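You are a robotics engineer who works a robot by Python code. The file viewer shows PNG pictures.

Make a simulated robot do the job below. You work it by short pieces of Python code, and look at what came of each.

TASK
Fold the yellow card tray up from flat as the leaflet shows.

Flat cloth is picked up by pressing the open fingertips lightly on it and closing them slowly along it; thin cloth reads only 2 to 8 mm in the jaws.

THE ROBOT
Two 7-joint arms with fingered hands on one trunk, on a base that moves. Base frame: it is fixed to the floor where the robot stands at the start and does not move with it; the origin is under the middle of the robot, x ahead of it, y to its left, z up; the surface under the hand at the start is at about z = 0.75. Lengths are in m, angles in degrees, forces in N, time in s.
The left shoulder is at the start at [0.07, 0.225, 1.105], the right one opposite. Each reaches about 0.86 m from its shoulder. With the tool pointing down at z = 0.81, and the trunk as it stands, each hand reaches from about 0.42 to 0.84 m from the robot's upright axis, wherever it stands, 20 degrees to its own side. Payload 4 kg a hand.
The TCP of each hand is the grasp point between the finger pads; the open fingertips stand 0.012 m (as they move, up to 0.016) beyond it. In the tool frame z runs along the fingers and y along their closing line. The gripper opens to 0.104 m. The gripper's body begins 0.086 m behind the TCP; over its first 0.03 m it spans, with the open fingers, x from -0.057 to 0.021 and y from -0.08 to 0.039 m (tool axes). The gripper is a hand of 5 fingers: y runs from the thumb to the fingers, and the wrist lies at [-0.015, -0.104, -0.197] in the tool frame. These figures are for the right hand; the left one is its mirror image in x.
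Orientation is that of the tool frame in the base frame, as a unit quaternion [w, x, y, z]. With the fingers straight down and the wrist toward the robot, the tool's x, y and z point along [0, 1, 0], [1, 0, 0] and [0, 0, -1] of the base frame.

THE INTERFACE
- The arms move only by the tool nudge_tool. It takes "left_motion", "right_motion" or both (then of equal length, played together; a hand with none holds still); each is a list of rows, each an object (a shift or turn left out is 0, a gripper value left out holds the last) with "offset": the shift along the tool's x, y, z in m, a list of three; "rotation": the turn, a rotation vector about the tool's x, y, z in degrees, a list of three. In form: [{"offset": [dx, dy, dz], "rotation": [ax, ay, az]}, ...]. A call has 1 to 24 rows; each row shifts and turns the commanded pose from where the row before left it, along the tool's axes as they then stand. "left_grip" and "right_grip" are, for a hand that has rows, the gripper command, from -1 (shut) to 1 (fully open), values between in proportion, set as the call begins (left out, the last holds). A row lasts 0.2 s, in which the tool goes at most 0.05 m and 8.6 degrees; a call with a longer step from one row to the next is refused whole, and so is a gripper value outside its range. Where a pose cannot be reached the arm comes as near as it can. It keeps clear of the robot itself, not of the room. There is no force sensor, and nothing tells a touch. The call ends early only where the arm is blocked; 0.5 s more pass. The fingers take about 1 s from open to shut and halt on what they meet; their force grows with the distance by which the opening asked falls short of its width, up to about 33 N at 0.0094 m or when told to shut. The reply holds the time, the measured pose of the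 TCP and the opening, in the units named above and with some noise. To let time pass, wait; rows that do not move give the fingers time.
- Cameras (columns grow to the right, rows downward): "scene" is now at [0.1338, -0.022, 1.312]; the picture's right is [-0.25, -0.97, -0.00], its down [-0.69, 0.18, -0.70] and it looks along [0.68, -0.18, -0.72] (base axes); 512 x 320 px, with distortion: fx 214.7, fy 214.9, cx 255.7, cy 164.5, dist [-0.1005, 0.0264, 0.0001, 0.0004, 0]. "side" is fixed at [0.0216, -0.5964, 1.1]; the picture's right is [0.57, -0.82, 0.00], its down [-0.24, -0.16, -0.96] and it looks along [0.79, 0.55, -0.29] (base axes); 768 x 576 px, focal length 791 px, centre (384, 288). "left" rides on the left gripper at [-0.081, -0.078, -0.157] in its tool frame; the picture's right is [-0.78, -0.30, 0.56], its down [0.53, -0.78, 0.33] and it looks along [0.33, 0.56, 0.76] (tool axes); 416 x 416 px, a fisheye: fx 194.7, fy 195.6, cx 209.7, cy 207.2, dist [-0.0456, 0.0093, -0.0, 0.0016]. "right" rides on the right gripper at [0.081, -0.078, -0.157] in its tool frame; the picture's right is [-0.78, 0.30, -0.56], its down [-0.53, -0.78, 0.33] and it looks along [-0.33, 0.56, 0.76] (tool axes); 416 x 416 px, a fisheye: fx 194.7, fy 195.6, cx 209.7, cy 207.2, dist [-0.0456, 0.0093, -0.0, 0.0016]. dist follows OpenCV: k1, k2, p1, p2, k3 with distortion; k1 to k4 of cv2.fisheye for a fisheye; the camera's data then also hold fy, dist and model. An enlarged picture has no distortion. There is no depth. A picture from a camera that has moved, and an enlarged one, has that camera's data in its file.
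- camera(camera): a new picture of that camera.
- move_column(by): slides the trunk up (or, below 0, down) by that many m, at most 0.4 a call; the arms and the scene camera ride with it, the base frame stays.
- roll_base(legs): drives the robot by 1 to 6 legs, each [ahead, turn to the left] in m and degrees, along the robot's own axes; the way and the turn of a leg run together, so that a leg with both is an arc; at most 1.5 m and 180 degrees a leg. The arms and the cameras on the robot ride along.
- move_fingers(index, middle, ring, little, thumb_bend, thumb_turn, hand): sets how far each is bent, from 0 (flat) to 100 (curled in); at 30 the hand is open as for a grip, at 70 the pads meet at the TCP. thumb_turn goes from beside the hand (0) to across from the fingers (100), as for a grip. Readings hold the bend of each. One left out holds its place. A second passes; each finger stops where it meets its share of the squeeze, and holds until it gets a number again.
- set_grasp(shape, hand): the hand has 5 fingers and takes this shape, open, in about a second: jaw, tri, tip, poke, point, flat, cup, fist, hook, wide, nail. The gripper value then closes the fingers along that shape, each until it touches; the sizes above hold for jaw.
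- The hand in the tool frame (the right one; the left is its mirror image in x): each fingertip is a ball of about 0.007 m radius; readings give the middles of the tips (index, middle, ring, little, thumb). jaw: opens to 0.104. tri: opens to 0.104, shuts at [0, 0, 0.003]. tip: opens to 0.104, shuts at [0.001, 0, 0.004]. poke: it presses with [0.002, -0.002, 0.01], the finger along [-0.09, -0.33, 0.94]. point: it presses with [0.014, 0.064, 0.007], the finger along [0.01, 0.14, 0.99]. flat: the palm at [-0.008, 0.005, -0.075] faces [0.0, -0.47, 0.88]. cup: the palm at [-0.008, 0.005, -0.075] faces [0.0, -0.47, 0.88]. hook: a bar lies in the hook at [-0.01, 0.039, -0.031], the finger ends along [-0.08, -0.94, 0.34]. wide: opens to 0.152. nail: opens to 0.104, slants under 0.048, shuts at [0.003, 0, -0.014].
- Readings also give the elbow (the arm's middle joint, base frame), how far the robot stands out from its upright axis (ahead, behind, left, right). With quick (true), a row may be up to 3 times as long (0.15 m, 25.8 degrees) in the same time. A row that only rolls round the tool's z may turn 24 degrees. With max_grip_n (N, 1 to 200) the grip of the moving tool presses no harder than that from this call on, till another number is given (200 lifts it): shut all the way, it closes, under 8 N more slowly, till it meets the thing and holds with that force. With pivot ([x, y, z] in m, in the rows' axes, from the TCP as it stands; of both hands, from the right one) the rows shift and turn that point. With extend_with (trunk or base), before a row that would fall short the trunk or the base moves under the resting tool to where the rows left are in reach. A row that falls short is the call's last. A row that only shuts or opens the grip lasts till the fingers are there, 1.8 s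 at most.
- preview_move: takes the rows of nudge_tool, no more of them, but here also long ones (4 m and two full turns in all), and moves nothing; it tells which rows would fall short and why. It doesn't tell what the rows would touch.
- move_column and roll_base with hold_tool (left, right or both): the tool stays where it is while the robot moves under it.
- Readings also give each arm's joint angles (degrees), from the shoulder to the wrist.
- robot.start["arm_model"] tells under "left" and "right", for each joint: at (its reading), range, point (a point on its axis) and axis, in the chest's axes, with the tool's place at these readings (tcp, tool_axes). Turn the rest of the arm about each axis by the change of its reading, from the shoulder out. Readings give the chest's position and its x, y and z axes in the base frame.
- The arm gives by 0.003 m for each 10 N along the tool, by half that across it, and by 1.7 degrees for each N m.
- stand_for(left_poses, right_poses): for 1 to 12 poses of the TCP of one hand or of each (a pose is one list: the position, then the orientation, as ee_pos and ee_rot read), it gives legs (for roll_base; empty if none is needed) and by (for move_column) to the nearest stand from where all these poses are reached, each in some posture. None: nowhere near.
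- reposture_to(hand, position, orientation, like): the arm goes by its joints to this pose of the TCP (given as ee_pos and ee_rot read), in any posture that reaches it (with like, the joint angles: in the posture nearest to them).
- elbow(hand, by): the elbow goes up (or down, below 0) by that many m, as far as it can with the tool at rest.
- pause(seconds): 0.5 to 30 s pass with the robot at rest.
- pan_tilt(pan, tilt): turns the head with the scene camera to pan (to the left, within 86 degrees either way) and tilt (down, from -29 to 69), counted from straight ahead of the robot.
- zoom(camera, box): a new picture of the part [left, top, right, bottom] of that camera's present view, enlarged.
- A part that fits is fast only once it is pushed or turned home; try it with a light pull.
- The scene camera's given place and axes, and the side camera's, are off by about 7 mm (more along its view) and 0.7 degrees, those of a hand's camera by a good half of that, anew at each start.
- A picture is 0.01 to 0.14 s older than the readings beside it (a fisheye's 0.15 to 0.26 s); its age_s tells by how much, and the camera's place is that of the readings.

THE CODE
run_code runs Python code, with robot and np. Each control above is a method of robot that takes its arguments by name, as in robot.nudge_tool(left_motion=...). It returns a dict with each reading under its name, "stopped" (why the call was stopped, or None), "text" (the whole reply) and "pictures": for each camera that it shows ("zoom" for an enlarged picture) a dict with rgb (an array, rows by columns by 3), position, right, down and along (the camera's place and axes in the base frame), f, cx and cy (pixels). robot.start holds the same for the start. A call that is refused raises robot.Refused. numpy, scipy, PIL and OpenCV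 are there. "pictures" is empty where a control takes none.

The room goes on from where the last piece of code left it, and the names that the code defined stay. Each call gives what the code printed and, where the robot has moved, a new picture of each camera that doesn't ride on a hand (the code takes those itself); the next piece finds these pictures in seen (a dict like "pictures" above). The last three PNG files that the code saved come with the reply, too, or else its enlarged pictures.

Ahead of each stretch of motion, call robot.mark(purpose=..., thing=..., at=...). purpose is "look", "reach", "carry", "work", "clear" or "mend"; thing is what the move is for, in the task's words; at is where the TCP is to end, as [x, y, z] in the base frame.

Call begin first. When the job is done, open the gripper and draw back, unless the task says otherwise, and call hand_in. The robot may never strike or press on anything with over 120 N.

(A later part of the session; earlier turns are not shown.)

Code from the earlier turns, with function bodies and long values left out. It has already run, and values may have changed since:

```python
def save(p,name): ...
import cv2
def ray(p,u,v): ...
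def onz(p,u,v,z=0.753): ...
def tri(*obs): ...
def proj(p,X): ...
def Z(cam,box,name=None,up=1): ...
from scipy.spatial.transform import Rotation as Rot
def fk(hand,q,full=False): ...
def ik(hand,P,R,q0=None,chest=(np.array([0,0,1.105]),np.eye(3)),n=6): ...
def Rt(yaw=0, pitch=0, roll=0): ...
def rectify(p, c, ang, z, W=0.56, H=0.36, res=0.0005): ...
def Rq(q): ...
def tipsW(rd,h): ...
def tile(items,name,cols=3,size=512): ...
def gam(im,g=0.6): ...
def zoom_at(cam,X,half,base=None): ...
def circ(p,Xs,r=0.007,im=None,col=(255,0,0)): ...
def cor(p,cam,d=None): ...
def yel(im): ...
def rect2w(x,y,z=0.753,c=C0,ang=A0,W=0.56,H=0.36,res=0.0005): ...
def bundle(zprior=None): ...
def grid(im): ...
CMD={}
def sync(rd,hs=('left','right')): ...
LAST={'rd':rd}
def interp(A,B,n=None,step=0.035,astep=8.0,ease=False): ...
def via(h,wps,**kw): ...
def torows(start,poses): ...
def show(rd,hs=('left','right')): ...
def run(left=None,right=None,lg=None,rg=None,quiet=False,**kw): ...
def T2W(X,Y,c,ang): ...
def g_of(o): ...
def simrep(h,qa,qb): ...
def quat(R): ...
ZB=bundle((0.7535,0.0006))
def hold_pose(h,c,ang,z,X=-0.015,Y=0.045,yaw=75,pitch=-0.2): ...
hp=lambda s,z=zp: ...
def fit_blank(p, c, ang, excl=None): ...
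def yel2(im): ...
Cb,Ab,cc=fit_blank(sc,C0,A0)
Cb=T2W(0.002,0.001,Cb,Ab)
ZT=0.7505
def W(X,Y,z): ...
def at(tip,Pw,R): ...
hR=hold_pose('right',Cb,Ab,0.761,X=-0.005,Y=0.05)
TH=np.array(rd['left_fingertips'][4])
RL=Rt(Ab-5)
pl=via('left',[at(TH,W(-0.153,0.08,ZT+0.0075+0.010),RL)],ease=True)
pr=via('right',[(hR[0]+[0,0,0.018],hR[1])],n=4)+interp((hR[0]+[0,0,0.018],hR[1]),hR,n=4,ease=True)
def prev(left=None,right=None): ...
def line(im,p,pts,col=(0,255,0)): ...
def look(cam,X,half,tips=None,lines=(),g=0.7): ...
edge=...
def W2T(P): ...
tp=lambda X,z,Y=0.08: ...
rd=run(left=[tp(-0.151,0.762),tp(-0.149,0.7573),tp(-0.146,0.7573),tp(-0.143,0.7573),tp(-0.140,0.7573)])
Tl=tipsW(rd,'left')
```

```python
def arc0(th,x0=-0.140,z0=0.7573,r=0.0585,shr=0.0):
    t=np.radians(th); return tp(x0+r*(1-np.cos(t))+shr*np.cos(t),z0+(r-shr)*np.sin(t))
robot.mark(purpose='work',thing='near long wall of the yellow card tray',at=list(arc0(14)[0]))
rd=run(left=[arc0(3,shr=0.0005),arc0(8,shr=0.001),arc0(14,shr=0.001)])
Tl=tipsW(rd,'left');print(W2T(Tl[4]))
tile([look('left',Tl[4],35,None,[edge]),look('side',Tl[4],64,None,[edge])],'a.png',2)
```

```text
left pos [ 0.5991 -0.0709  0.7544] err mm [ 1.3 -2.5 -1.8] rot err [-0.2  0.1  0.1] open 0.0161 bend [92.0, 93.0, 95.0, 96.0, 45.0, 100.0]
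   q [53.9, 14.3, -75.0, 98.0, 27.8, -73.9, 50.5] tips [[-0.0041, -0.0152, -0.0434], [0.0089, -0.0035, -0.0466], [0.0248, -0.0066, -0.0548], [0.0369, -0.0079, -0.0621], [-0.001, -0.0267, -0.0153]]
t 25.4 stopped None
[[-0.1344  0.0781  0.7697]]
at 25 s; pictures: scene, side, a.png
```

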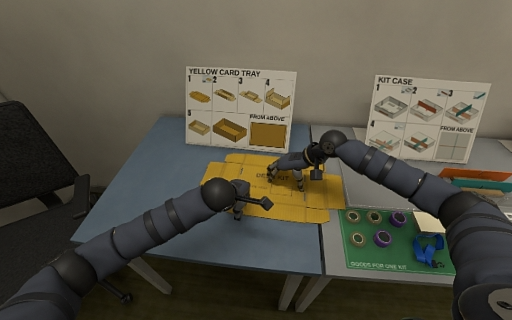

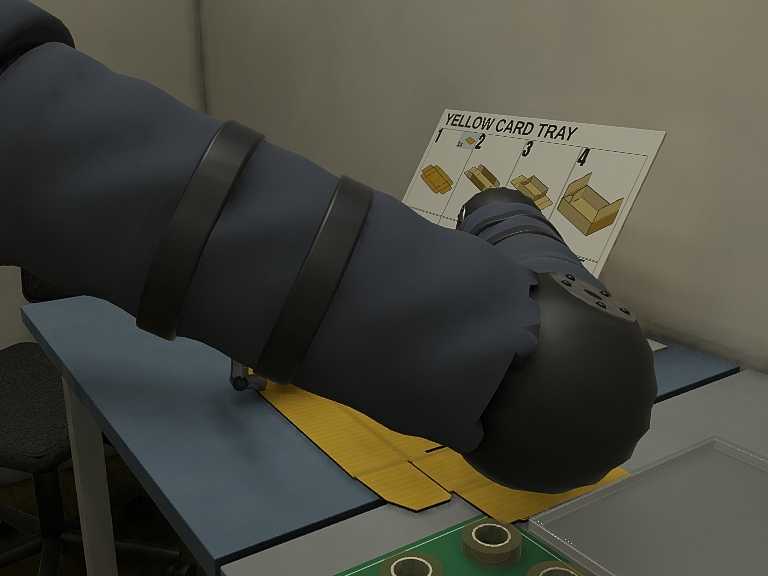

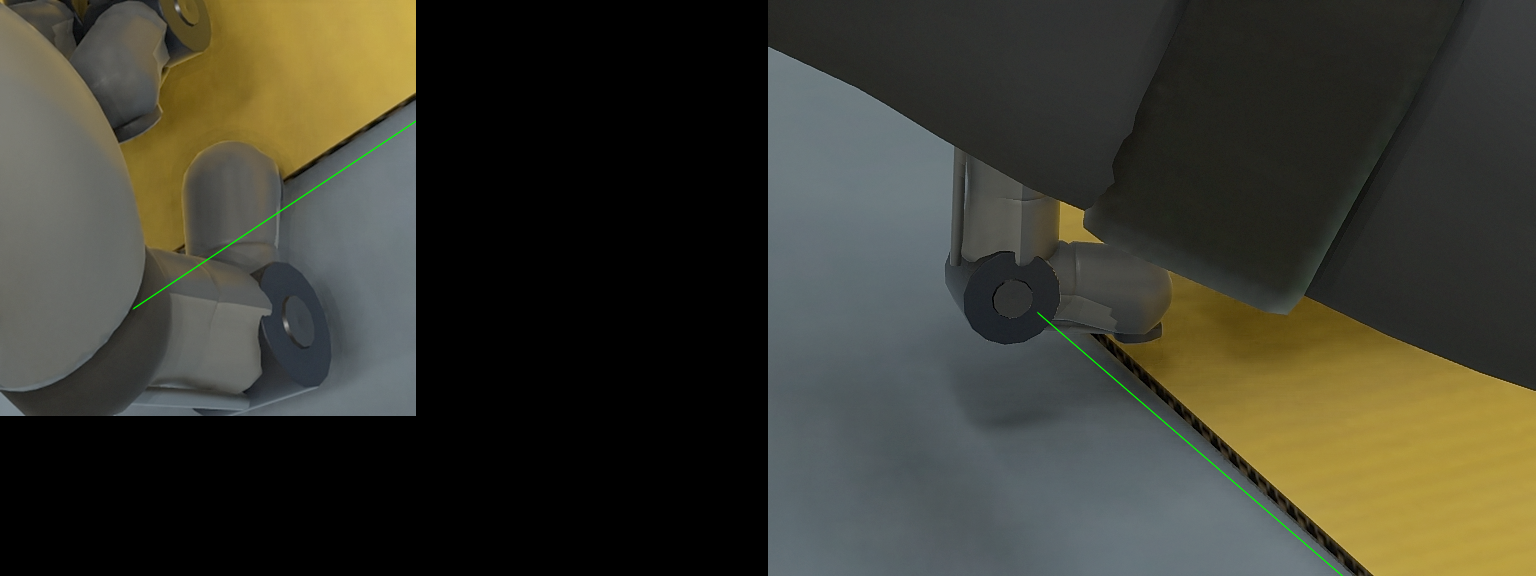

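```python
r=robot.camera(camera='side'); print([k for k in r.keys()])
Xe=W(-0.132,-0.10,0.753)
tile([look('side',Xe,64,None,[edge]),look('side',W(-0.132,-0.01,0.753),64,None,[edge])],'a.png',2)
sc=cor(Z('scene',[180,140,350,246]),'scene')
rc=cor(robot.camera(camera='right')['pictures']['right'],'right')
lc=cor(Z('left',[200,60,416,276]),'left')
tile([grid(rectify(sc,Cb,Ab,ZB))],'b.png',1)
```

```text
['stopped', 'text', 'taken', 'pictures']
at 25 s; pictures: a.png, b.png
```

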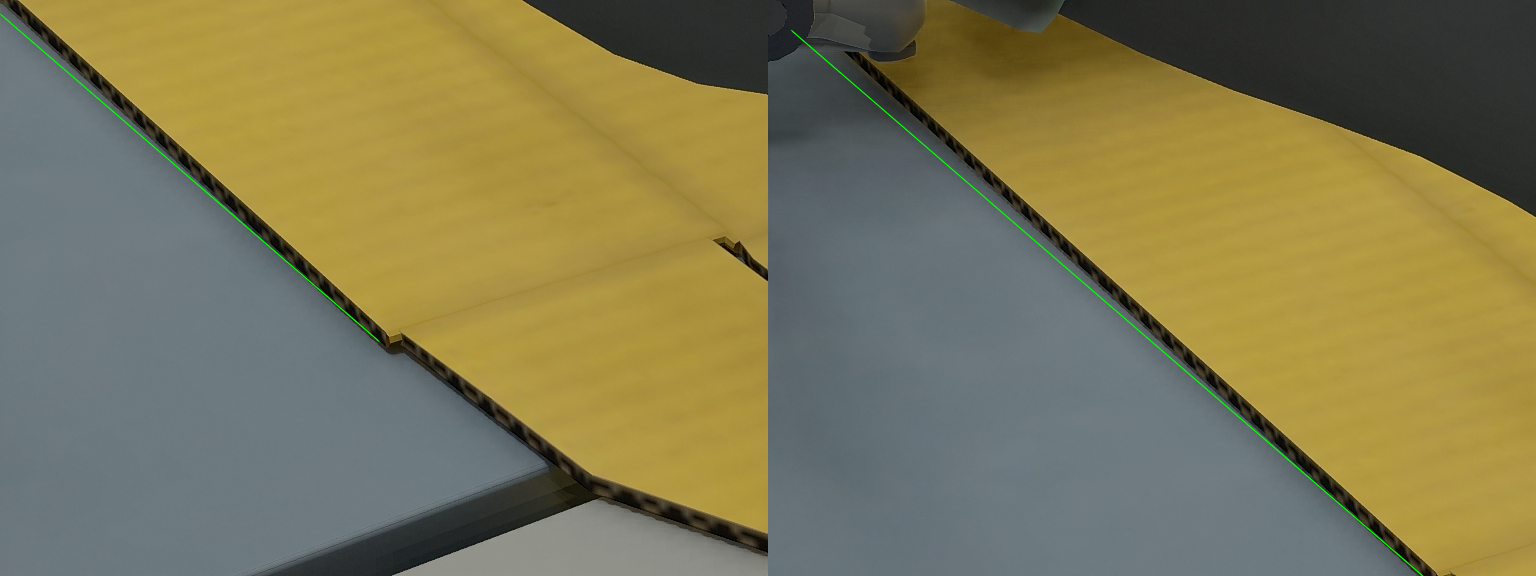

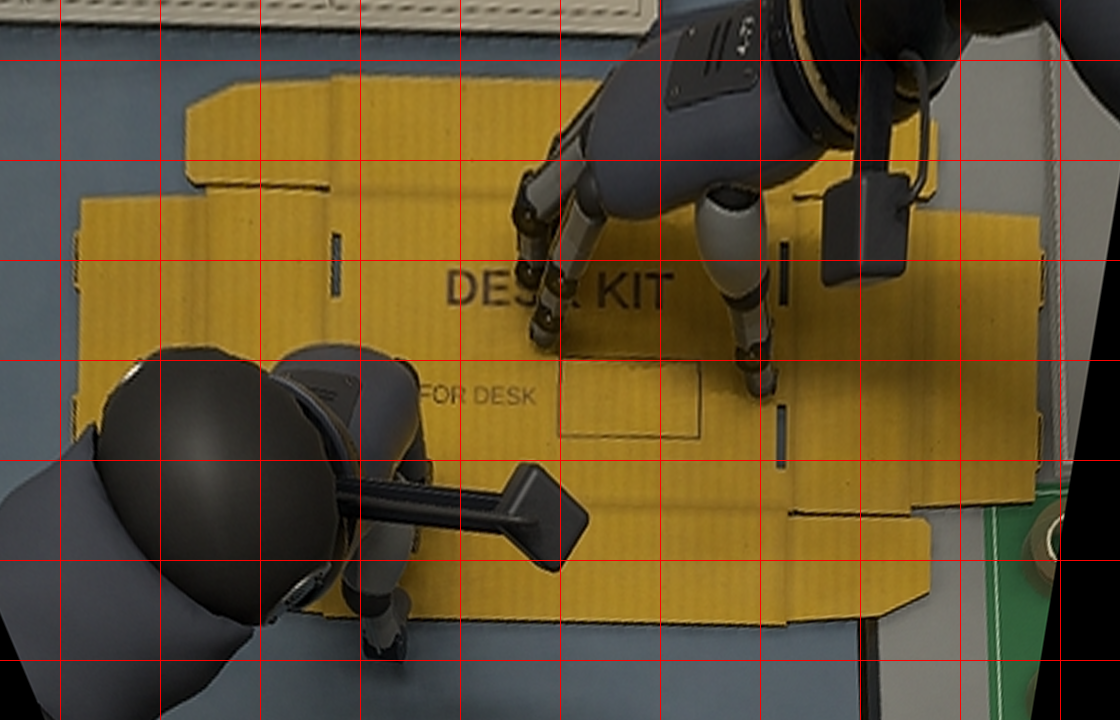

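```python
CMD['left']=(CMD['left'][0]-np.array([0,0.0029,0.001]),CMD['left'][1])
c_,a_,cc=fit_blank(sc,Cb,Ab); print(c_,a_,cc)
Cb=T2W(0.002,0.001,c_,a_);Ab=a_;print(Cb,Ab)
edge=[W(-0.135,-0.115,ZB),W(-0.135,0.115,ZB)]
RL=Rt(Ab,-8)
tp=lambda X,z,Y=0.06: at(TH,W(X,Y,z),RL)
Pr,Rr=CMD['right']; Rr2=Rr@Rot.from_euler('x',1.5,degrees=True).as_matrix()
robot.mark(purpose='mend',thing='near long wall of the yellow card tray',at=list(tp(-0.138,0.757)[0]))
pl=via('left',[tp(-0.149,0.768)],n=2)+[tp(-0.150,0.761),tp(-0.148,0.7565),tp(-0.144,0.7565),tp(-0.141,0.7565),tp(-0.138,0.7565)]
rd=run(left=pl,right=interp((Pr,Rr),(Pr-[0,0,0.0045],Rr2),n=2))
Tl=tipsW(rd,'left');print(W2T(Tl[4]))
tile([look('left',Tl[4],35,None,[edge]),look('side',Tl[4],64,Tl[[4]],[edge])],'a.png',2)
```

```text
[ 0.6708 -0.1851] -24.068909 0.9871114990066768
[ 0.6731 -0.185 ] -24.068909
left pos [ 0.5947 -0.0809  0.7402] err mm [-0.1  2.3  2.4] rot err [-0.  -0.1 -0.1] open 0.0168 bend [92.0, 93.0, 95.0, 96.0, 43.0, 100.0]
   q [54.5, 8.6, -74.4, 90.0, 32.3, -79.1, 50.4] tips [[-0.0041, -0.0152, -0.0434], [0.0089, -0.0035, -0.0466], [0.0248, -0.0066, -0.0548], [0.0369, -0.0079, -0.0621], [-0.0005, -0.0272, -0.015]]
right pos [ 0.6459 -0.2275  0.766 ] err mm [1.8 0.3 9.5] rot err [ 0.9 -1.6 -0. ] open 0.0991 bend [33.0, 30.0, 31.0, 30.0, 12.0, 97.0]
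   q [46.2, 51.6, -53.6, 93.8, 77.2, -56.3, -22.4] tips [[0.0055, 0.0537, 0.004], [-0.0117, 0.0578, 0.0037], [-0.027, 0.0579, 0.0003], [-0.0438, 0.0569, -0.0187], [0.0005, -0.0599, 0.0011]]
t 27.2 stopped None
[[-0.1389  0.0626  0.7588]]
at 27 s; pictures: scene, side, a.png
```

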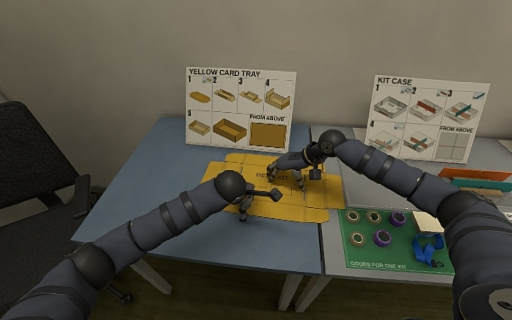

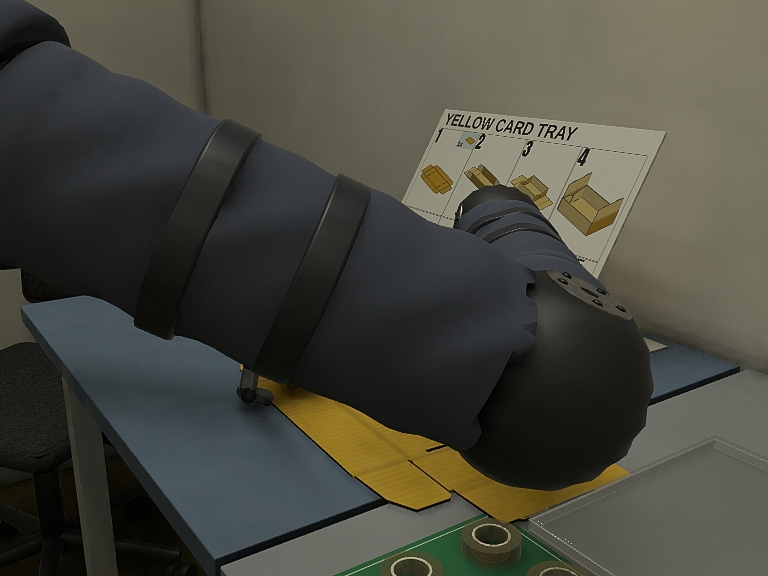

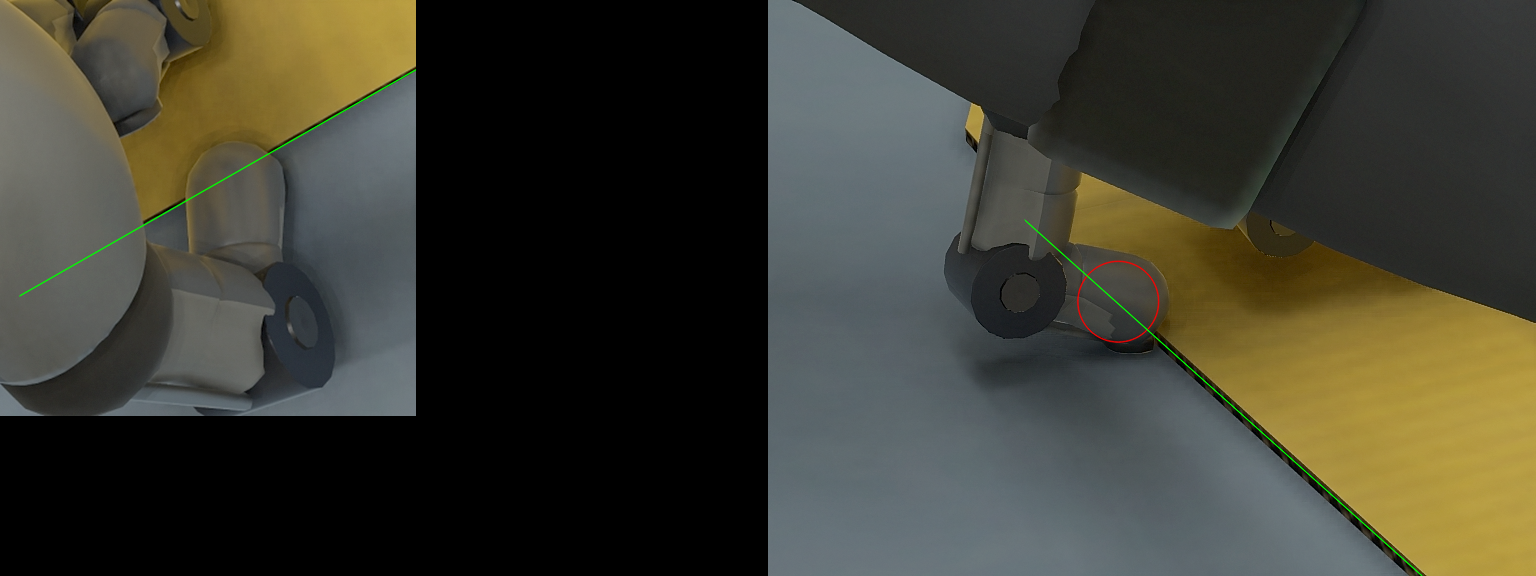

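```python
def arc0(th,x0=-0.136,z0=0.758,r=0.0585,shr=0.0):
    t=np.radians(th); return tp(x0+r*(1-np.cos(t))+shr*np.cos(t),z0+(r-shr)*np.sin(t))
robot.mark(purpose='work',thing='near long wall of the yellow card tray',at=list(arc0(10)[0]))
rd=run(left=[tp(-0.136,0.7565),arc0(0.5),arc0(3,shr=0.0003),arc0(6,shr=0.0005),arc0(10,shr=0.0005)])
Tl=tipsW(rd,'left');print(W2T(Tl[4]))
tile([look('left',Tl[4],35,None,[edge]),look('side',Tl[4],64,None,[edge])],'a.png',2)
```

```text
left pos [ 0.5989 -0.0829  0.752 ] err mm [1.  1.7 2.6] rot err [-0.  -0.1 -0.1] open 0.0158 bend [92.0, 93.0, 95.0, 96.0, 45.0, 100.0]
   q [55.5, 8.1, -73.6, 89.9, 33.1, -80.0, 50.0] tips [[-0.0041, -0.0152, -0.0434], [0.0089, -0.0035, -0.0466], [0.0248, -0.0066, -0.0548], [0.0369, -0.0079, -0.0621], [-0.002, -0.0272, -0.0158]]
t 28.7 stopped None
[[-0.1341  0.061   0.7714]]
at 29 s; pictures: scene, side, a.png
```

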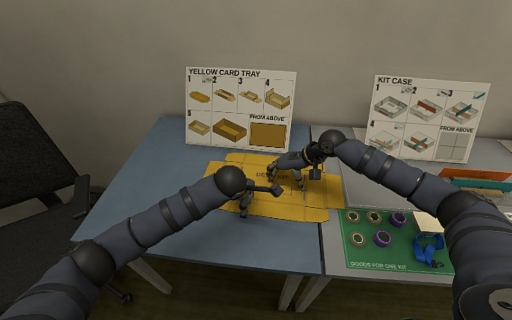

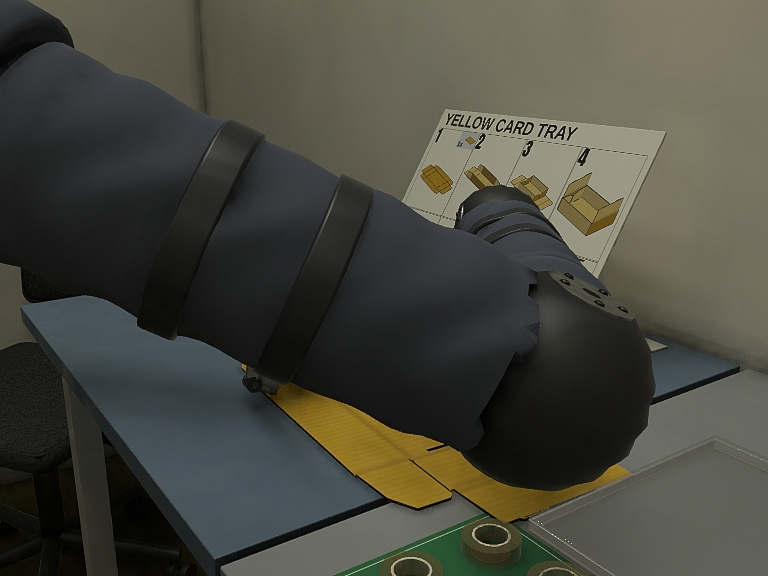

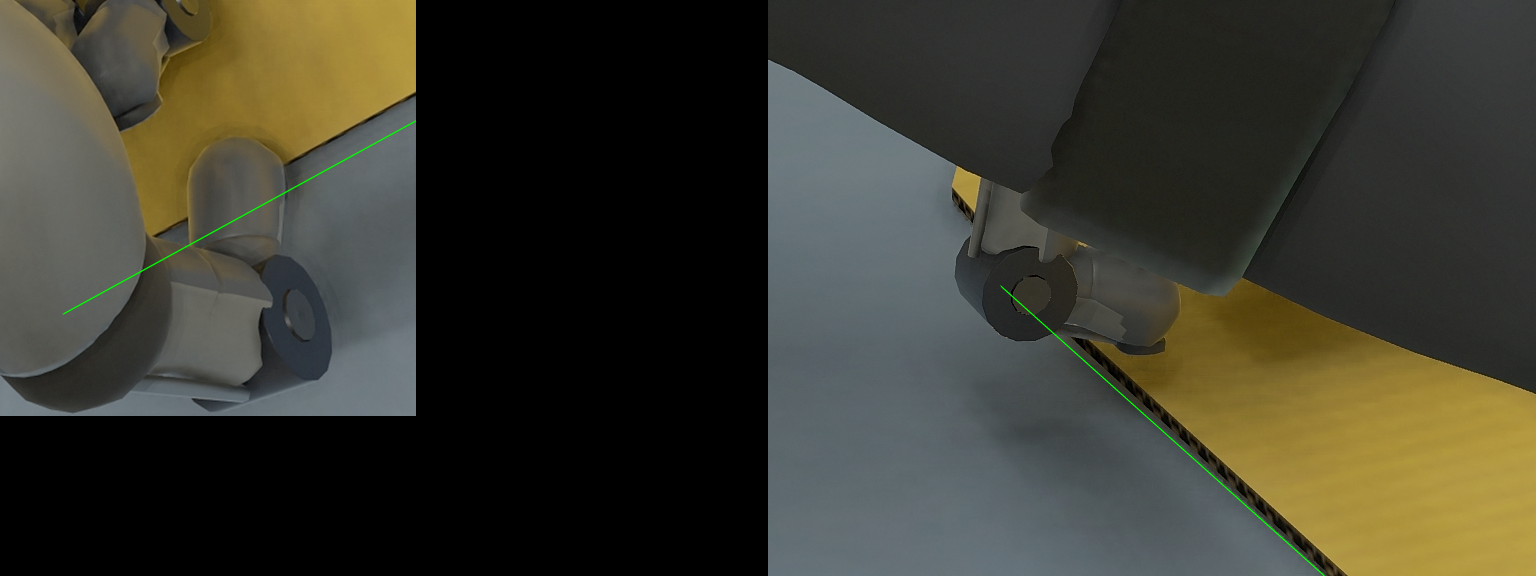

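```python
tile([look('side',W(-0.132,-0.12,0.753),64,None,[edge]),look('side',W(-0.132,0.02,0.753),64,None,[edge])],'a.png',2)
sc=cor(Z('scene',[180,140,350,246]),'scene')
tile([grid(rectify(sc,Cb,Ab,ZB))],'b.png',1)
```

```text
at 29 s; pictures: a.png, b.png
```

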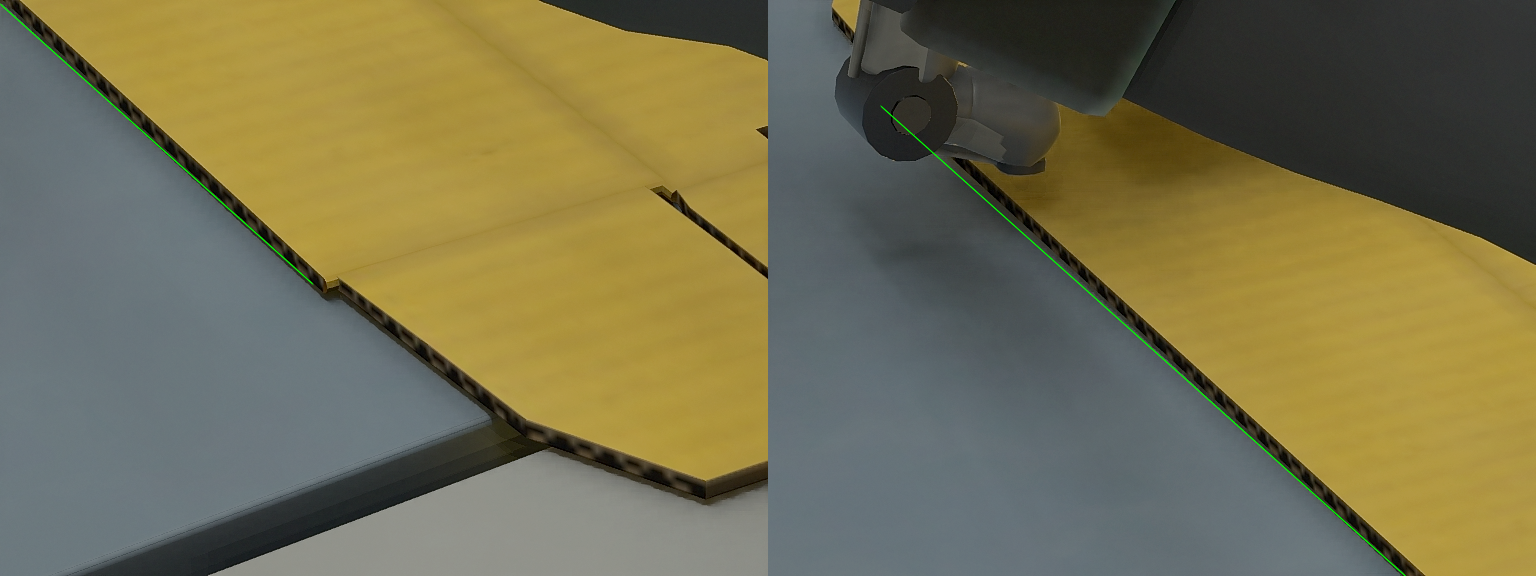

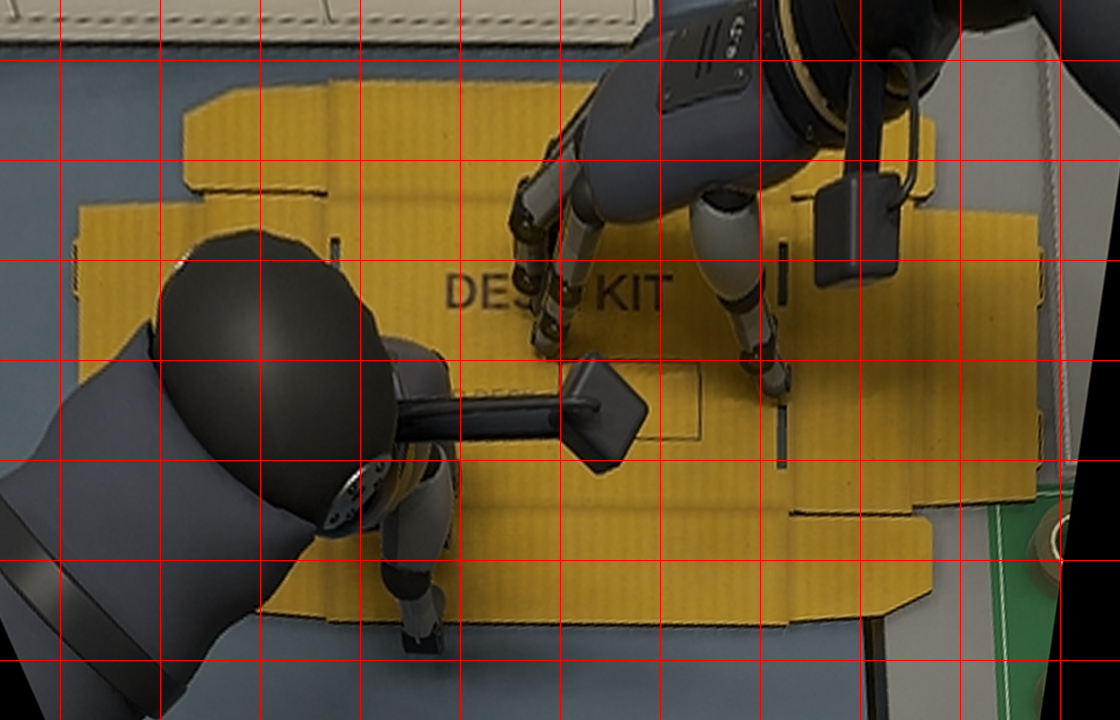

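```python
c_,a_,cc=fit_blank(sc,Cb,Ab); Cb=T2W(0.002,0.001,c_,a_);Ab=a_;print(Cb,Ab,cc)
TA=-21.2; NV=np.array([np.cos(np.radians(TA)),np.sin(np.radians(TA))]); TV=np.array([-NV[1],NV[0]]); NE=0.414
print('blank n,t',Cb@NV,Cb@TV)
pl=via('left',[(CMD['left'][0]+[-0.01,0.01,0.025],CMD['left'][1]),(np.array([0.56,0.24,0.88]),Rt(-60,10))])
Pr,Rr=CMD['right']
PR1=(W(-0.015,0.0,0.785),Rt(Ab+2,0))
pr=interp((Pr,Rr),(Pr+[0,0,0.025],Rr),n=2)+interp((Pr+[0,0,0.025],Rr),PR1,ease=True)
if prev(left=pl,right=pr):
    robot.mark(purpose='mend',thing='yellow card tray',at=list(PR1[0]))
    rd=run(left=pl,right=pr,rg=None)
    rd=robot.move_fingers(index=0,middle=0,ring=0,little=0,thumb_bend=0,hand='right'); show(rd,['right'])
    Tr=tipsW(rd,'right');print(W2T(Tr))
    tile([look('left',Tr[1],40,Tr),look('side',Tr[1],80,Tr)],'a.png',2)
```

```text
[ 0.6766 -0.1855] -24.502676 0.9857977074164632
blank n,t 0.6979160614553215 0.07171136907619152
every row is in reach
left pos [0.5625 0.2409 0.8821] err mm [2.5 0.9 2.1] rot err [ 0.4  0.  -0.1] open 0.0158 bend [92.0, 93.0, 95.0, 96.0, 45.0, 100.0]
   q [48.8, 74.2, -51.8, 115.2, 101.2, -50.3, -30.1] tips [[-0.0041, -0.0152, -0.0434], [0.0089, -0.0035, -0.0466], [0.0248, -0.0066, -0.0548], [0.0369, -0.0079, -0.0621], [-0.0015, -0.0269, -0.0143]]
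right pos [ 0.6629 -0.1799  0.7847] err mm [-0.1 -0.6 -0.3] rot err [ 0.3 -0.1 -0.2] open 0.0991 bend [32.0, 30.0, 31.0, 30.0, 12.0, 97.0]
   q [46.5, 33.5, -55.2, 104.0, 20.7, -93.6, 72.2] tips [[0.0063, 0.0547, 0.0038], [-0.0108, 0.0583, 0.0044], [-0.027, 0.0579, 0.0003], [-0.0438, 0.0569, -0.0187], [0.0005, -0.0599, 0.0011]]
t 32.8 stopped None
right pos [ 0.6644 -0.1793  0.7832] err mm [ 1.4  0.  -1.8] rot err [ 0.3 -0.1 -0.2] open 0.1605 bend [0.0, 0.0, 0.0, 0.0, 6.0, 100.0]
   q [46.6, 33.5, -55.2, 104.0, 20.7, -93.7, 72.1] tips [[0.0122, 0.0966, -0.024], [-0.0121, 0.1062, -0.0199], [-0.032, 0.0971, -0.0241], [-0.0531, 0.0765, -0.0358], [-0.0009, -0.0782, -0.0074]]
t 34.8 stopped None
[[ 0.0825  0.0157  0.8072]
 [ 0.0929 -0.0082  0.8029]
 [ 0.0844 -0.0284  0.807 ]
 [ 0.0645 -0.0502  0.8186]
 [-0.0918 -0.0028  0.7907]]
at 35 s; pictures: scene, side, a.png
```

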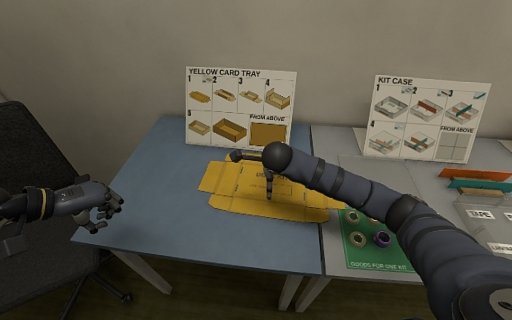

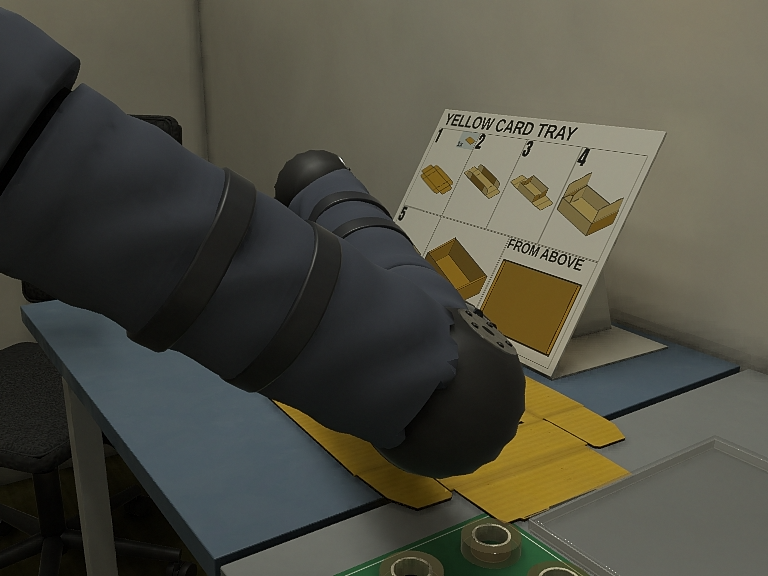

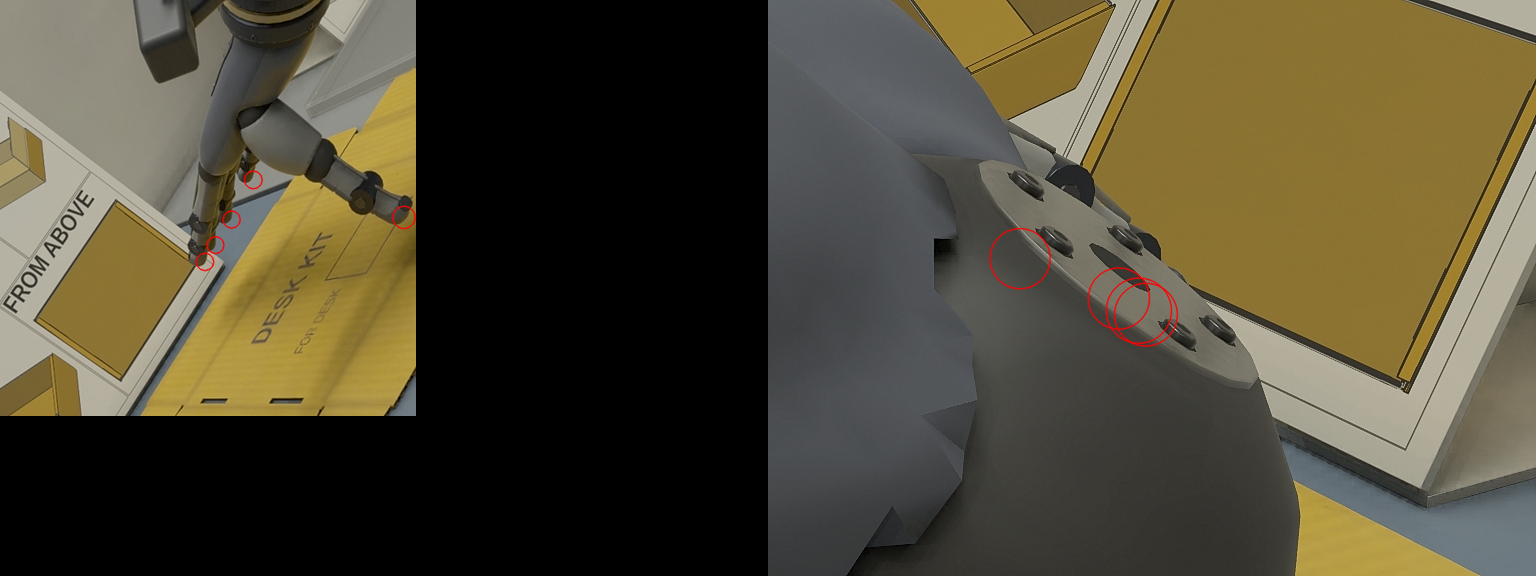

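```python
THR=np.array(rd['right_fingertips'][4])
def dragp(c,ang,zt): return at(THR,np.r_[T2W(-0.095,0.0,c,ang),zt],Rt(ang+2,-4.8))
Cs,As=Cb.copy(),Ab
Cm=Cs+0.026*TV-0.006*NV
robot.mark(purpose='reach',thing='yellow card tray',at=list(dragp(Cs,As,0.757)[0]))
rd=run(right=via('right',[dragp(Cs,As,0.765)],n=2)+[dragp(Cs,As,0.760),dragp(Cs,As,0.757)])
print(W2T(tipsW(rd,'right')))
robot.mark(purpose='carry',thing='yellow card tray',at=list(dragp(Cm,As,0.757)[0]))
rd=run(right=[dragp(Cs+(Cm-Cs)*s,As,0.757) for s in (0.15,0.45,0.8,1)])
print(W2T(tipsW(rd,'right')))
sc=cor(Z('scene',[170,135,350,247]),'scene')
print(fit_blank(sc,Cb,Ab),Cm)
tile([grid(rectify(sc,Cm,Ab,ZB))],'b.png',1)
```

```text
right pos [ 0.6639 -0.1754  0.7458] err mm [ 2.  -0.5  2.7] rot err [-0.  -0.3 -0. ] open 0.1604 bend [0.0, 0.0, 0.0, 0.0, 4.0, 100.0]
   q [44.6, 31.5, -55.3, 98.1, 22.2, -90.1, 70.7] tips [[0.0119, 0.0968, -0.0228], [-0.0106, 0.1064, -0.0211], [-0.0331, 0.0973, -0.0237], [-0.0531, 0.0765, -0.0358], [-0.0038, -0.0773, -0.0078]]
t 36.1 stopped None
[[ 0.082   0.0192  0.761 ]
 [ 0.0923 -0.003   0.7585]
 [ 0.0842 -0.0258  0.7618]
 [ 0.0651 -0.0465  0.7754]
 [-0.092  -0.0025  0.7596]]
right pos [ 0.6678 -0.1502  0.7451] err mm [ 2.1 -1.7  2. ] rot err [-0.1 -0.1  0.1] open 0.1622 bend [0.0, 0.0, 0.0, 0.0, 0.0, 100.0]
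   q [45.5, 27.5, -56.2, 95.8, 21.0, -91.5, 71.4] tips [[0.0118, 0.0969, -0.0252], [-0.0082, 0.1082, -0.0239], [-0.0331, 0.0973, -0.0237], [-0.0547, 0.0772, -0.037], [-0.0027, -0.0789, -0.0077]]
t 37.4 stopped None
[[ 0.0755  0.044   0.7623]
 [ 0.0874  0.0244  0.76  ]
 [ 0.0774 -0.0009  0.7608]
 [ 0.0593 -0.0232  0.7757]
 [-0.1005  0.0229  0.7592]]
(array([ 0.6749, -0.1683]), np.float32(-24.68924), 0.995348730753291) [ 0.6804 -0.1591]
at 37 s; pictures: scene, side, b.png
```

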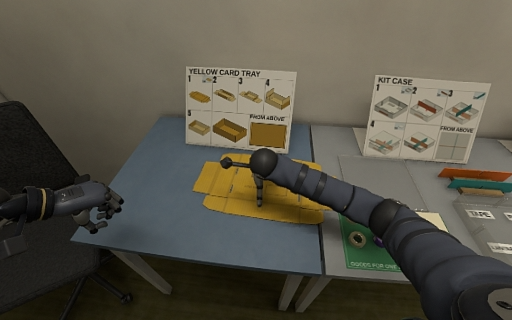

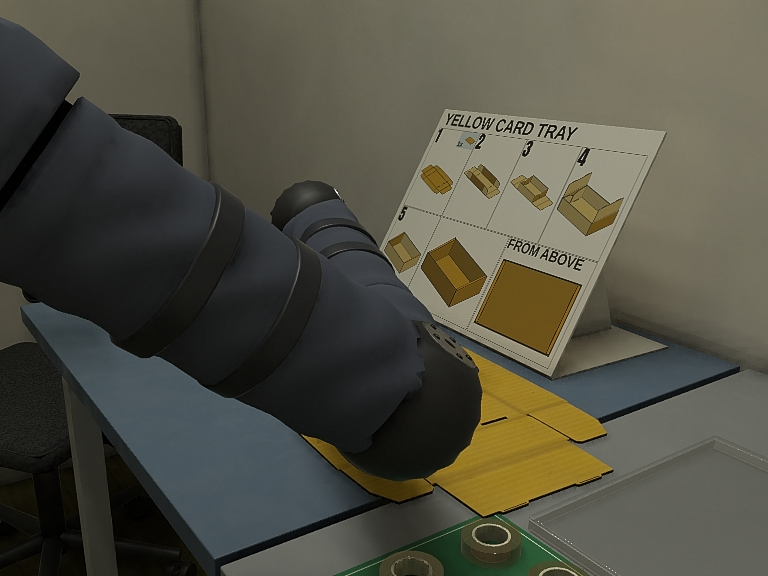

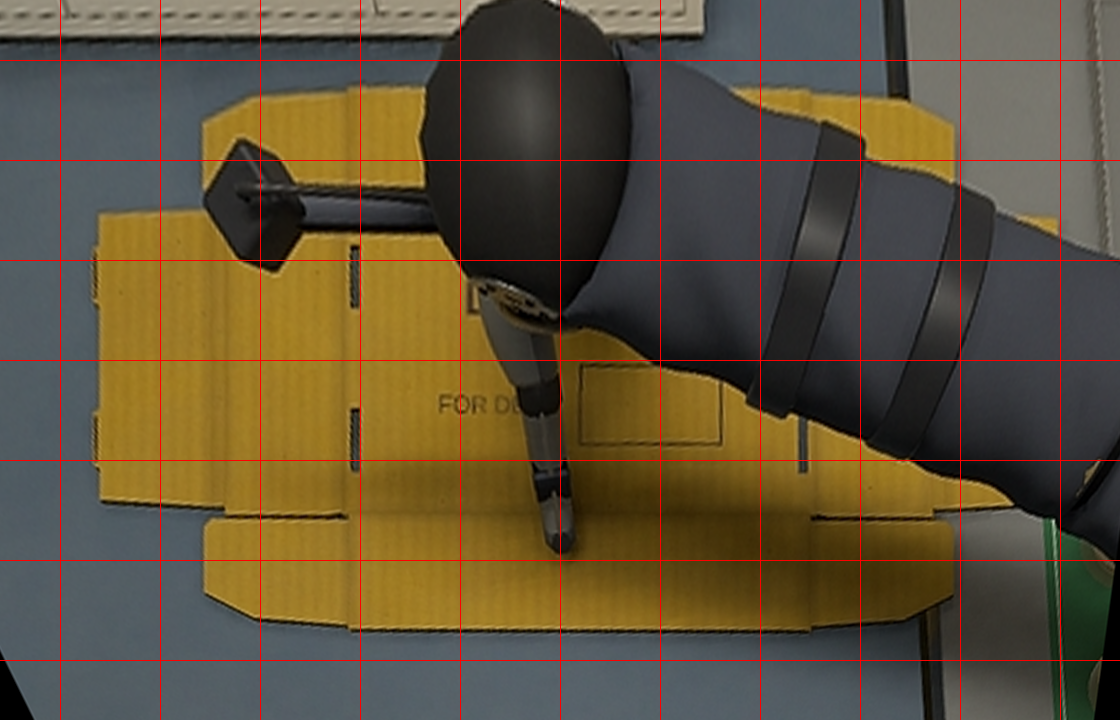

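```python
def blank_now(c,a,box=None):
    p0=robot.camera(camera='scene')['pictures']['scene']
    u,v=proj(p0,np.r_[c,ZB])[0]; hw=115
    s=cor(Z('scene',[max(0,u-hw),max(0,min(v-hw*.625,320-hw*1.25)),min(512,u+hw),min(320,v+hw*.625)]),'scene'); LAST['sc']=s
    c_,a_,cc=fit_blank(s,c,a); return T2W(0.002,0.001,c_,a_),float(a_),cc
Cb,Ab,cc=blank_now(Cb+[0,0.017],Ab); print(Cb,Ab,Cb@NV,Cb@TV)
# carry: rigid motion of the hand about the blank's centre
def rigid(P,R,c0,c1,dphi):
    Rz=Rot.from_euler('z',dphi,degrees=True).as_matrix()
    return (np.r_[c1,0]+Rz@(P-np.r_[c0,0]),Rz@R)
P0,R0=CMD['right']
Cg=0.572*NV+0.105*TV; dphi=55
pr=[]
N=16
for k in range(1,N+1):
    s=k/N; s=0.6*s+0.4*(0.5-0.5*np.cos(np.pi*s))
    pr.append(rigid(P0,R0,Cb,Cb+(Cg-Cb)*s+TV*0.012*np.sin(np.pi*s),dphi*s**1.25))
if prev(right=pr):
    robot.mark(purpose='carry',thing='yellow card tray',at=list(pr[-1][0]))
    rd=run(right=pr)
    Cb,Ab,cc=blank_now(Cg,Ab+dphi-3); print(Cb,Ab,cc,Cb@NV,Cb@TV)
    print(W2T(tipsW(rd,'right')))
    tile([grid(rectify(LAST['sc'],Cb,Ab,ZB))],'b.png',1)
```

```text
[ 0.6769 -0.1682] -24.738441467285156 0.6919590305235531 0.0879871482393797
every row is in reach
right pos [ 0.5488 -0.1051  0.7432] err mm [0.1 1.7 0.1] rot err [ 0.1 -0.5 -0. ] open 0.1572 bend [0.0, 0.0, 0.0, 0.0, 10.0, 100.0]
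   q [42.1, 43.3, -63.6, 118.4, 38.3, -69.4, 34.6] tips [[0.0122, 0.0957, -0.0236], [-0.0065, 0.109, -0.0238], [-0.0331, 0.0973, -0.0237], [-0.0547, 0.0772, -0.037], [-0.0328, -0.0707, -0.0124]]
t 41.1 stopped None
[ 0.6247 -0.1222] -14.060714721679688 0.9869352147248122 0.6266421767744427 0.11195338744267531
[[-0.0198  0.0771  0.7594]
 [ 0.0029  0.0739  0.7587]
 [ 0.0142  0.0471  0.7595]
 [ 0.0167  0.0185  0.7744]
 [-0.1019 -0.0748  0.761 ]]
at 41 s; pictures: scene, side, b.png
```

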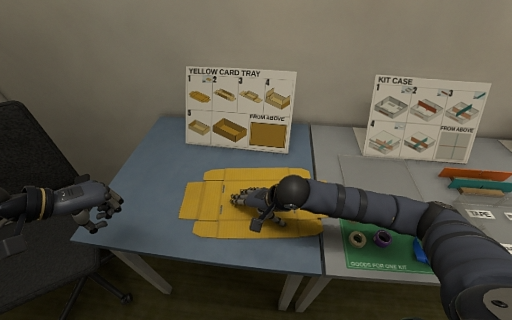

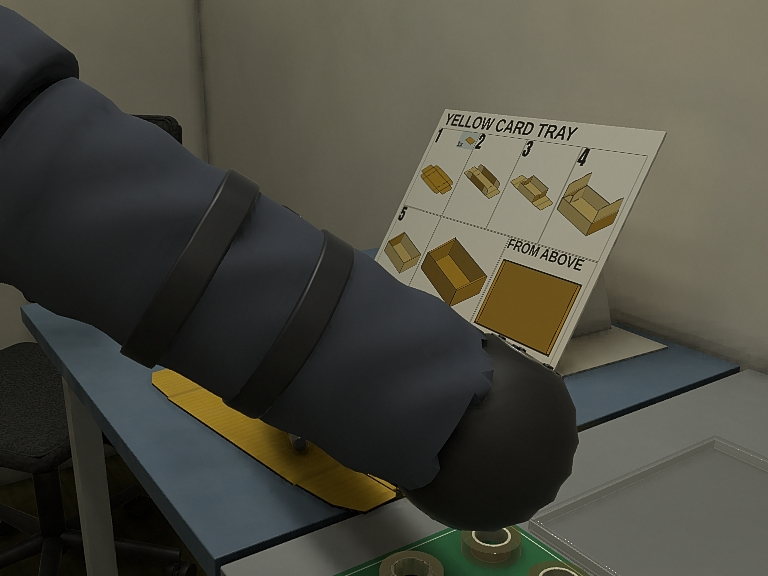

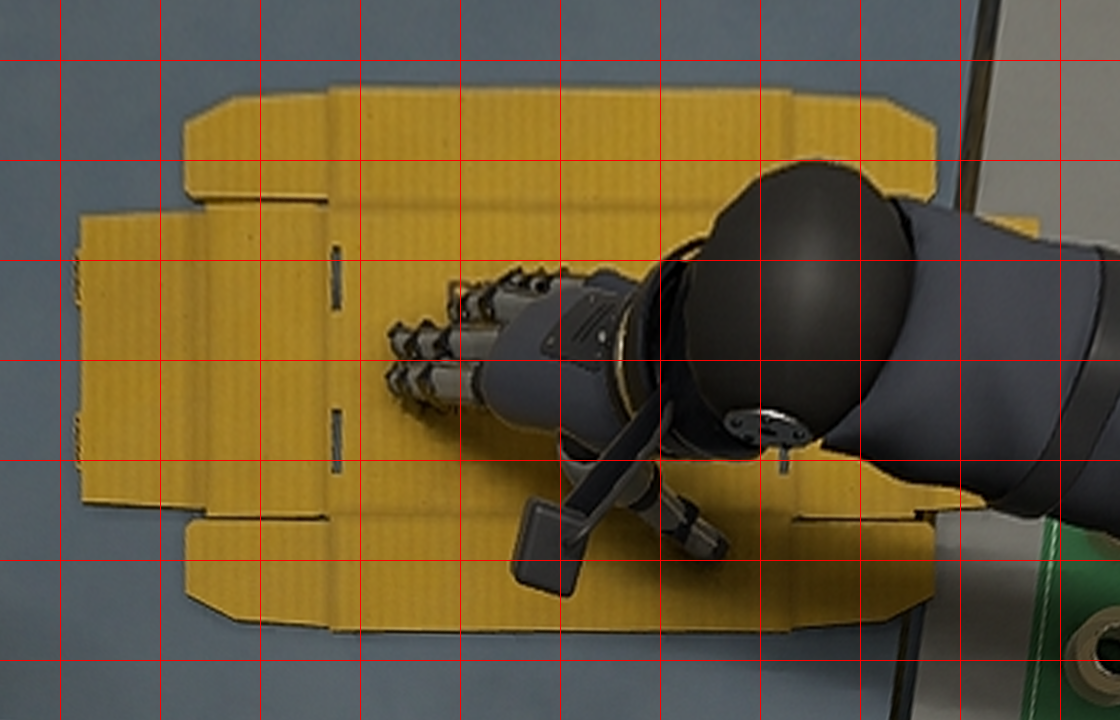

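```python
edge=[W(-0.135,-0.115,ZB),W(-0.135,0.115,ZB)]
tile([look('side',W(-0.132,-0.12,0.753),64,None,[edge]),look('side',W(-0.132,0.10,0.753),64,None,[edge])],'a.png',2)
tile([look('left',W(0,0,0.753),100,None,[edge]),look('right',W(-0.05,0,0.753),200,None,[edge])],'b.png',2)
```

```text
at 41 s; pictures: a.png, b.png
```

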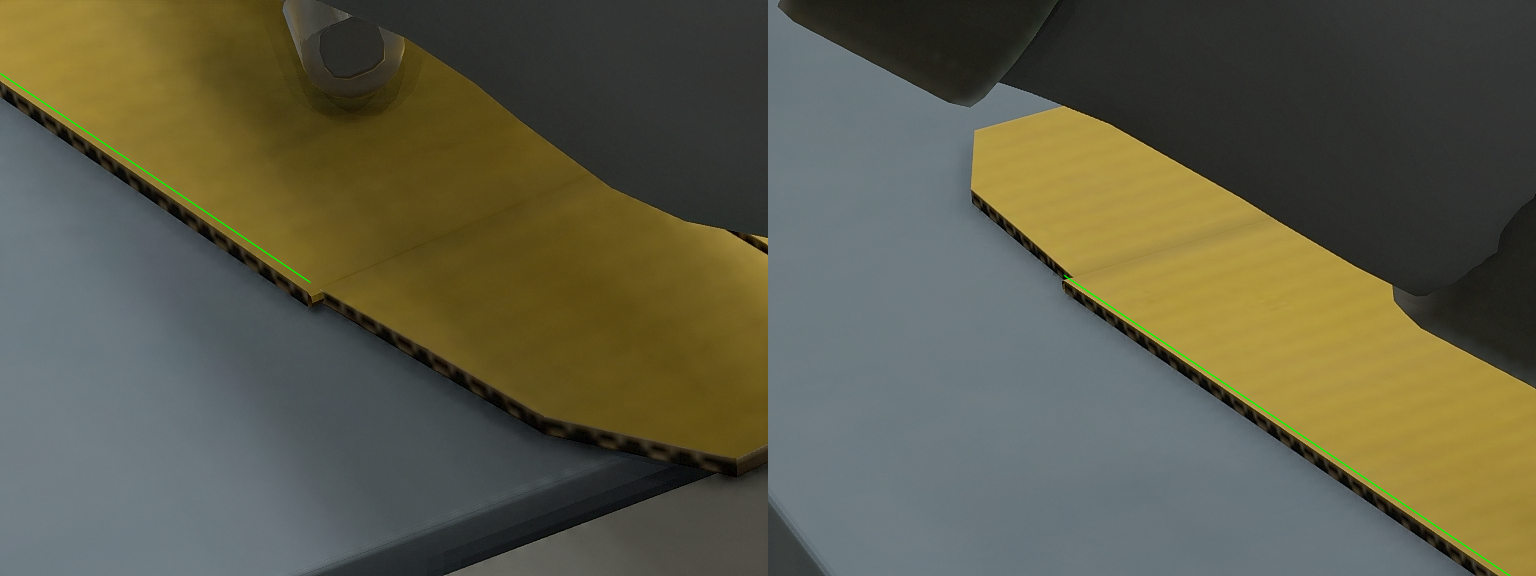

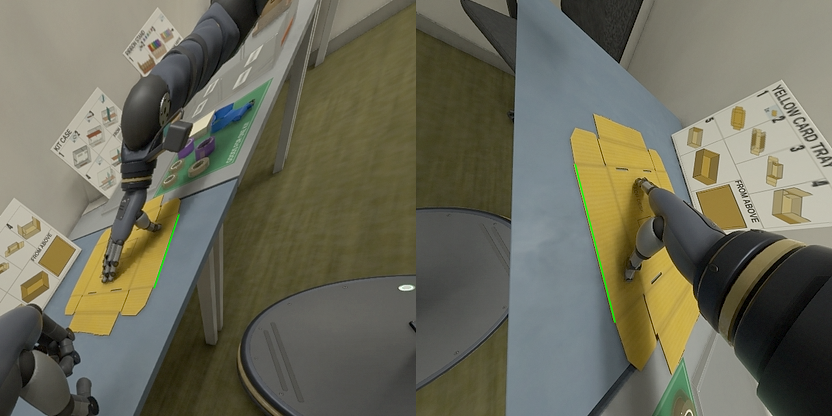

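```python
def nt(n,t,z=None):
    p=n*NV+t*TV
    return p if z is None else np.r_[p,z]
Ag=TA+90; Cg=nt(0.495,0.105); dphi=Ag-Ab
Rz=Rot.from_euler('z',dphi,degrees=True).as_matrix()[:2,:2]
PV=np.linalg.solve(np.eye(2)-Rz,Cg-Rz@Cb); print('pivot',PV,W2T(np.r_[PV,0]),dphi)
THR=np.array([-0.0009,-0.0782,-0.0074]); RP=Rt(40,6)
Pr,Rr=CMD['right']
pr=[(Pr+[0,0,0.012],Rr)]+interp((Pr+[0,0,0.012],Rr),at(THR,np.r_[PV,0.778],RP),n=3)
robot.mark(purpose='reach',thing='yellow card tray',at=list(pr[-1][0]))
rd=run(right=pr)
rd=robot.roll_base(legs=[[0,TA],[-0.12,0]],hold_tool='both'); show(rd)
print(rd['robot x, y, heading'],rd['chest position'],rd['stopped'])
rd=robot.pan_tilt(pan=6,tilt=50); show(rd)
```

```text
pivot [ 0.5388 -0.1726] [[-0.0711 -0.0698  0.    ]] 82.86071472167968
right pos [ 0.5982 -0.1208  0.779 ] err mm [-0.2  0.7  0.2] rot err [-0.1 -0.1 -0. ] open 0.1569 bend [0.0, 0.0, 0.0, 0.0, 9.0, 100.0]
   q [45.0, 48.7, -60.8, 114.5, 47.4, -54.0, 20.9] tips [[0.0122, 0.0957, -0.0236], [-0.0102, 0.106, -0.0186], [-0.0331, 0.0973, -0.0237], [-0.0547, 0.0772, -0.037], [-0.0214, -0.0714, -0.0075]]
t 42.4 stopped None
left pos [0.5631 0.2411 0.8811] err mm [3.1 1.1 1.1] rot err [ 0.1 -0.   0. ] open 0.0158 bend [92.0, 93.0, 95.0, 96.0, 45.0, 100.0]
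   q [42.7, 92.7, -52.7, 107.8, 116.1, -38.6, -38.4] tips [[-0.0041, -0.0152, -0.0434], [0.0089, -0.0035, -0.0466], [0.0248, -0.0066, -0.0548], [0.0369, -0.0079, -0.0621], [-0.0015, -0.0269, -0.0143]]
right pos [ 0.6009 -0.1193  0.7794] err mm [2.5 2.2 0.6] rot err [0.  0.2 0.3] open 0.1577 bend [0.0, 0.0, 0.0, 0.0, 6.0, 100.0]
   q [62.2, 8.9, -65.1, 62.2, 69.5, -52.1, -19.0] tips [[0.0122, 0.0957, -0.0236], [-0.0102, 0.106, -0.0186], [-0.0331, 0.0973, -0.0237], [-0.0547, 0.0772, -0.037], [-0.022, -0.0721, -0.0088]]
t 48.6 stopped None
[-0.022, 0.0392, -20.9] [-0.0204, 0.0428, 1.1043] None
left pos [0.5628 0.2413 0.8811] err mm [2.8 1.3 1.1] rot err [ 0.1 -0.   0. ] open 0.0158 bend [92.0, 93.0, 95.0, 96.0, 45.0, 100.0]
   q [42.6, 92.7, -52.7, 107.8, 116.1, -38.6, -38.4] tips [[-0.0041, -0.0152, -0.0434], [0.0089, -0.0035, -0.0466], [0.0248, -0.0066, -0.0548], [0.0369, -0.0079, -0.0621], [-0.0015, -0.0269, -0.0143]]
right pos [ 0.6006 -0.1194  0.7794] err mm [2.2 2.1 0.6] rot err [0.  0.1 0.2] open 0.1576 bend [0.0, 0.0, 0.0, 0.0, 6.0, 100.0]
   q [62.2, 9.0, -65.1, 62.3, 69.4, -52.1, -18.9] tips [[0.0122, 0.0957, -0.0236], [-0.0102, 0.106, -0.0186], [-0.0331, 0.0973, -0.0237], [-0.0547, 0.0772, -0.037], [-0.022, -0.0721, -0.0088]]
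t 49.9 stopped None
at 50 s; pictures: scene, side
```

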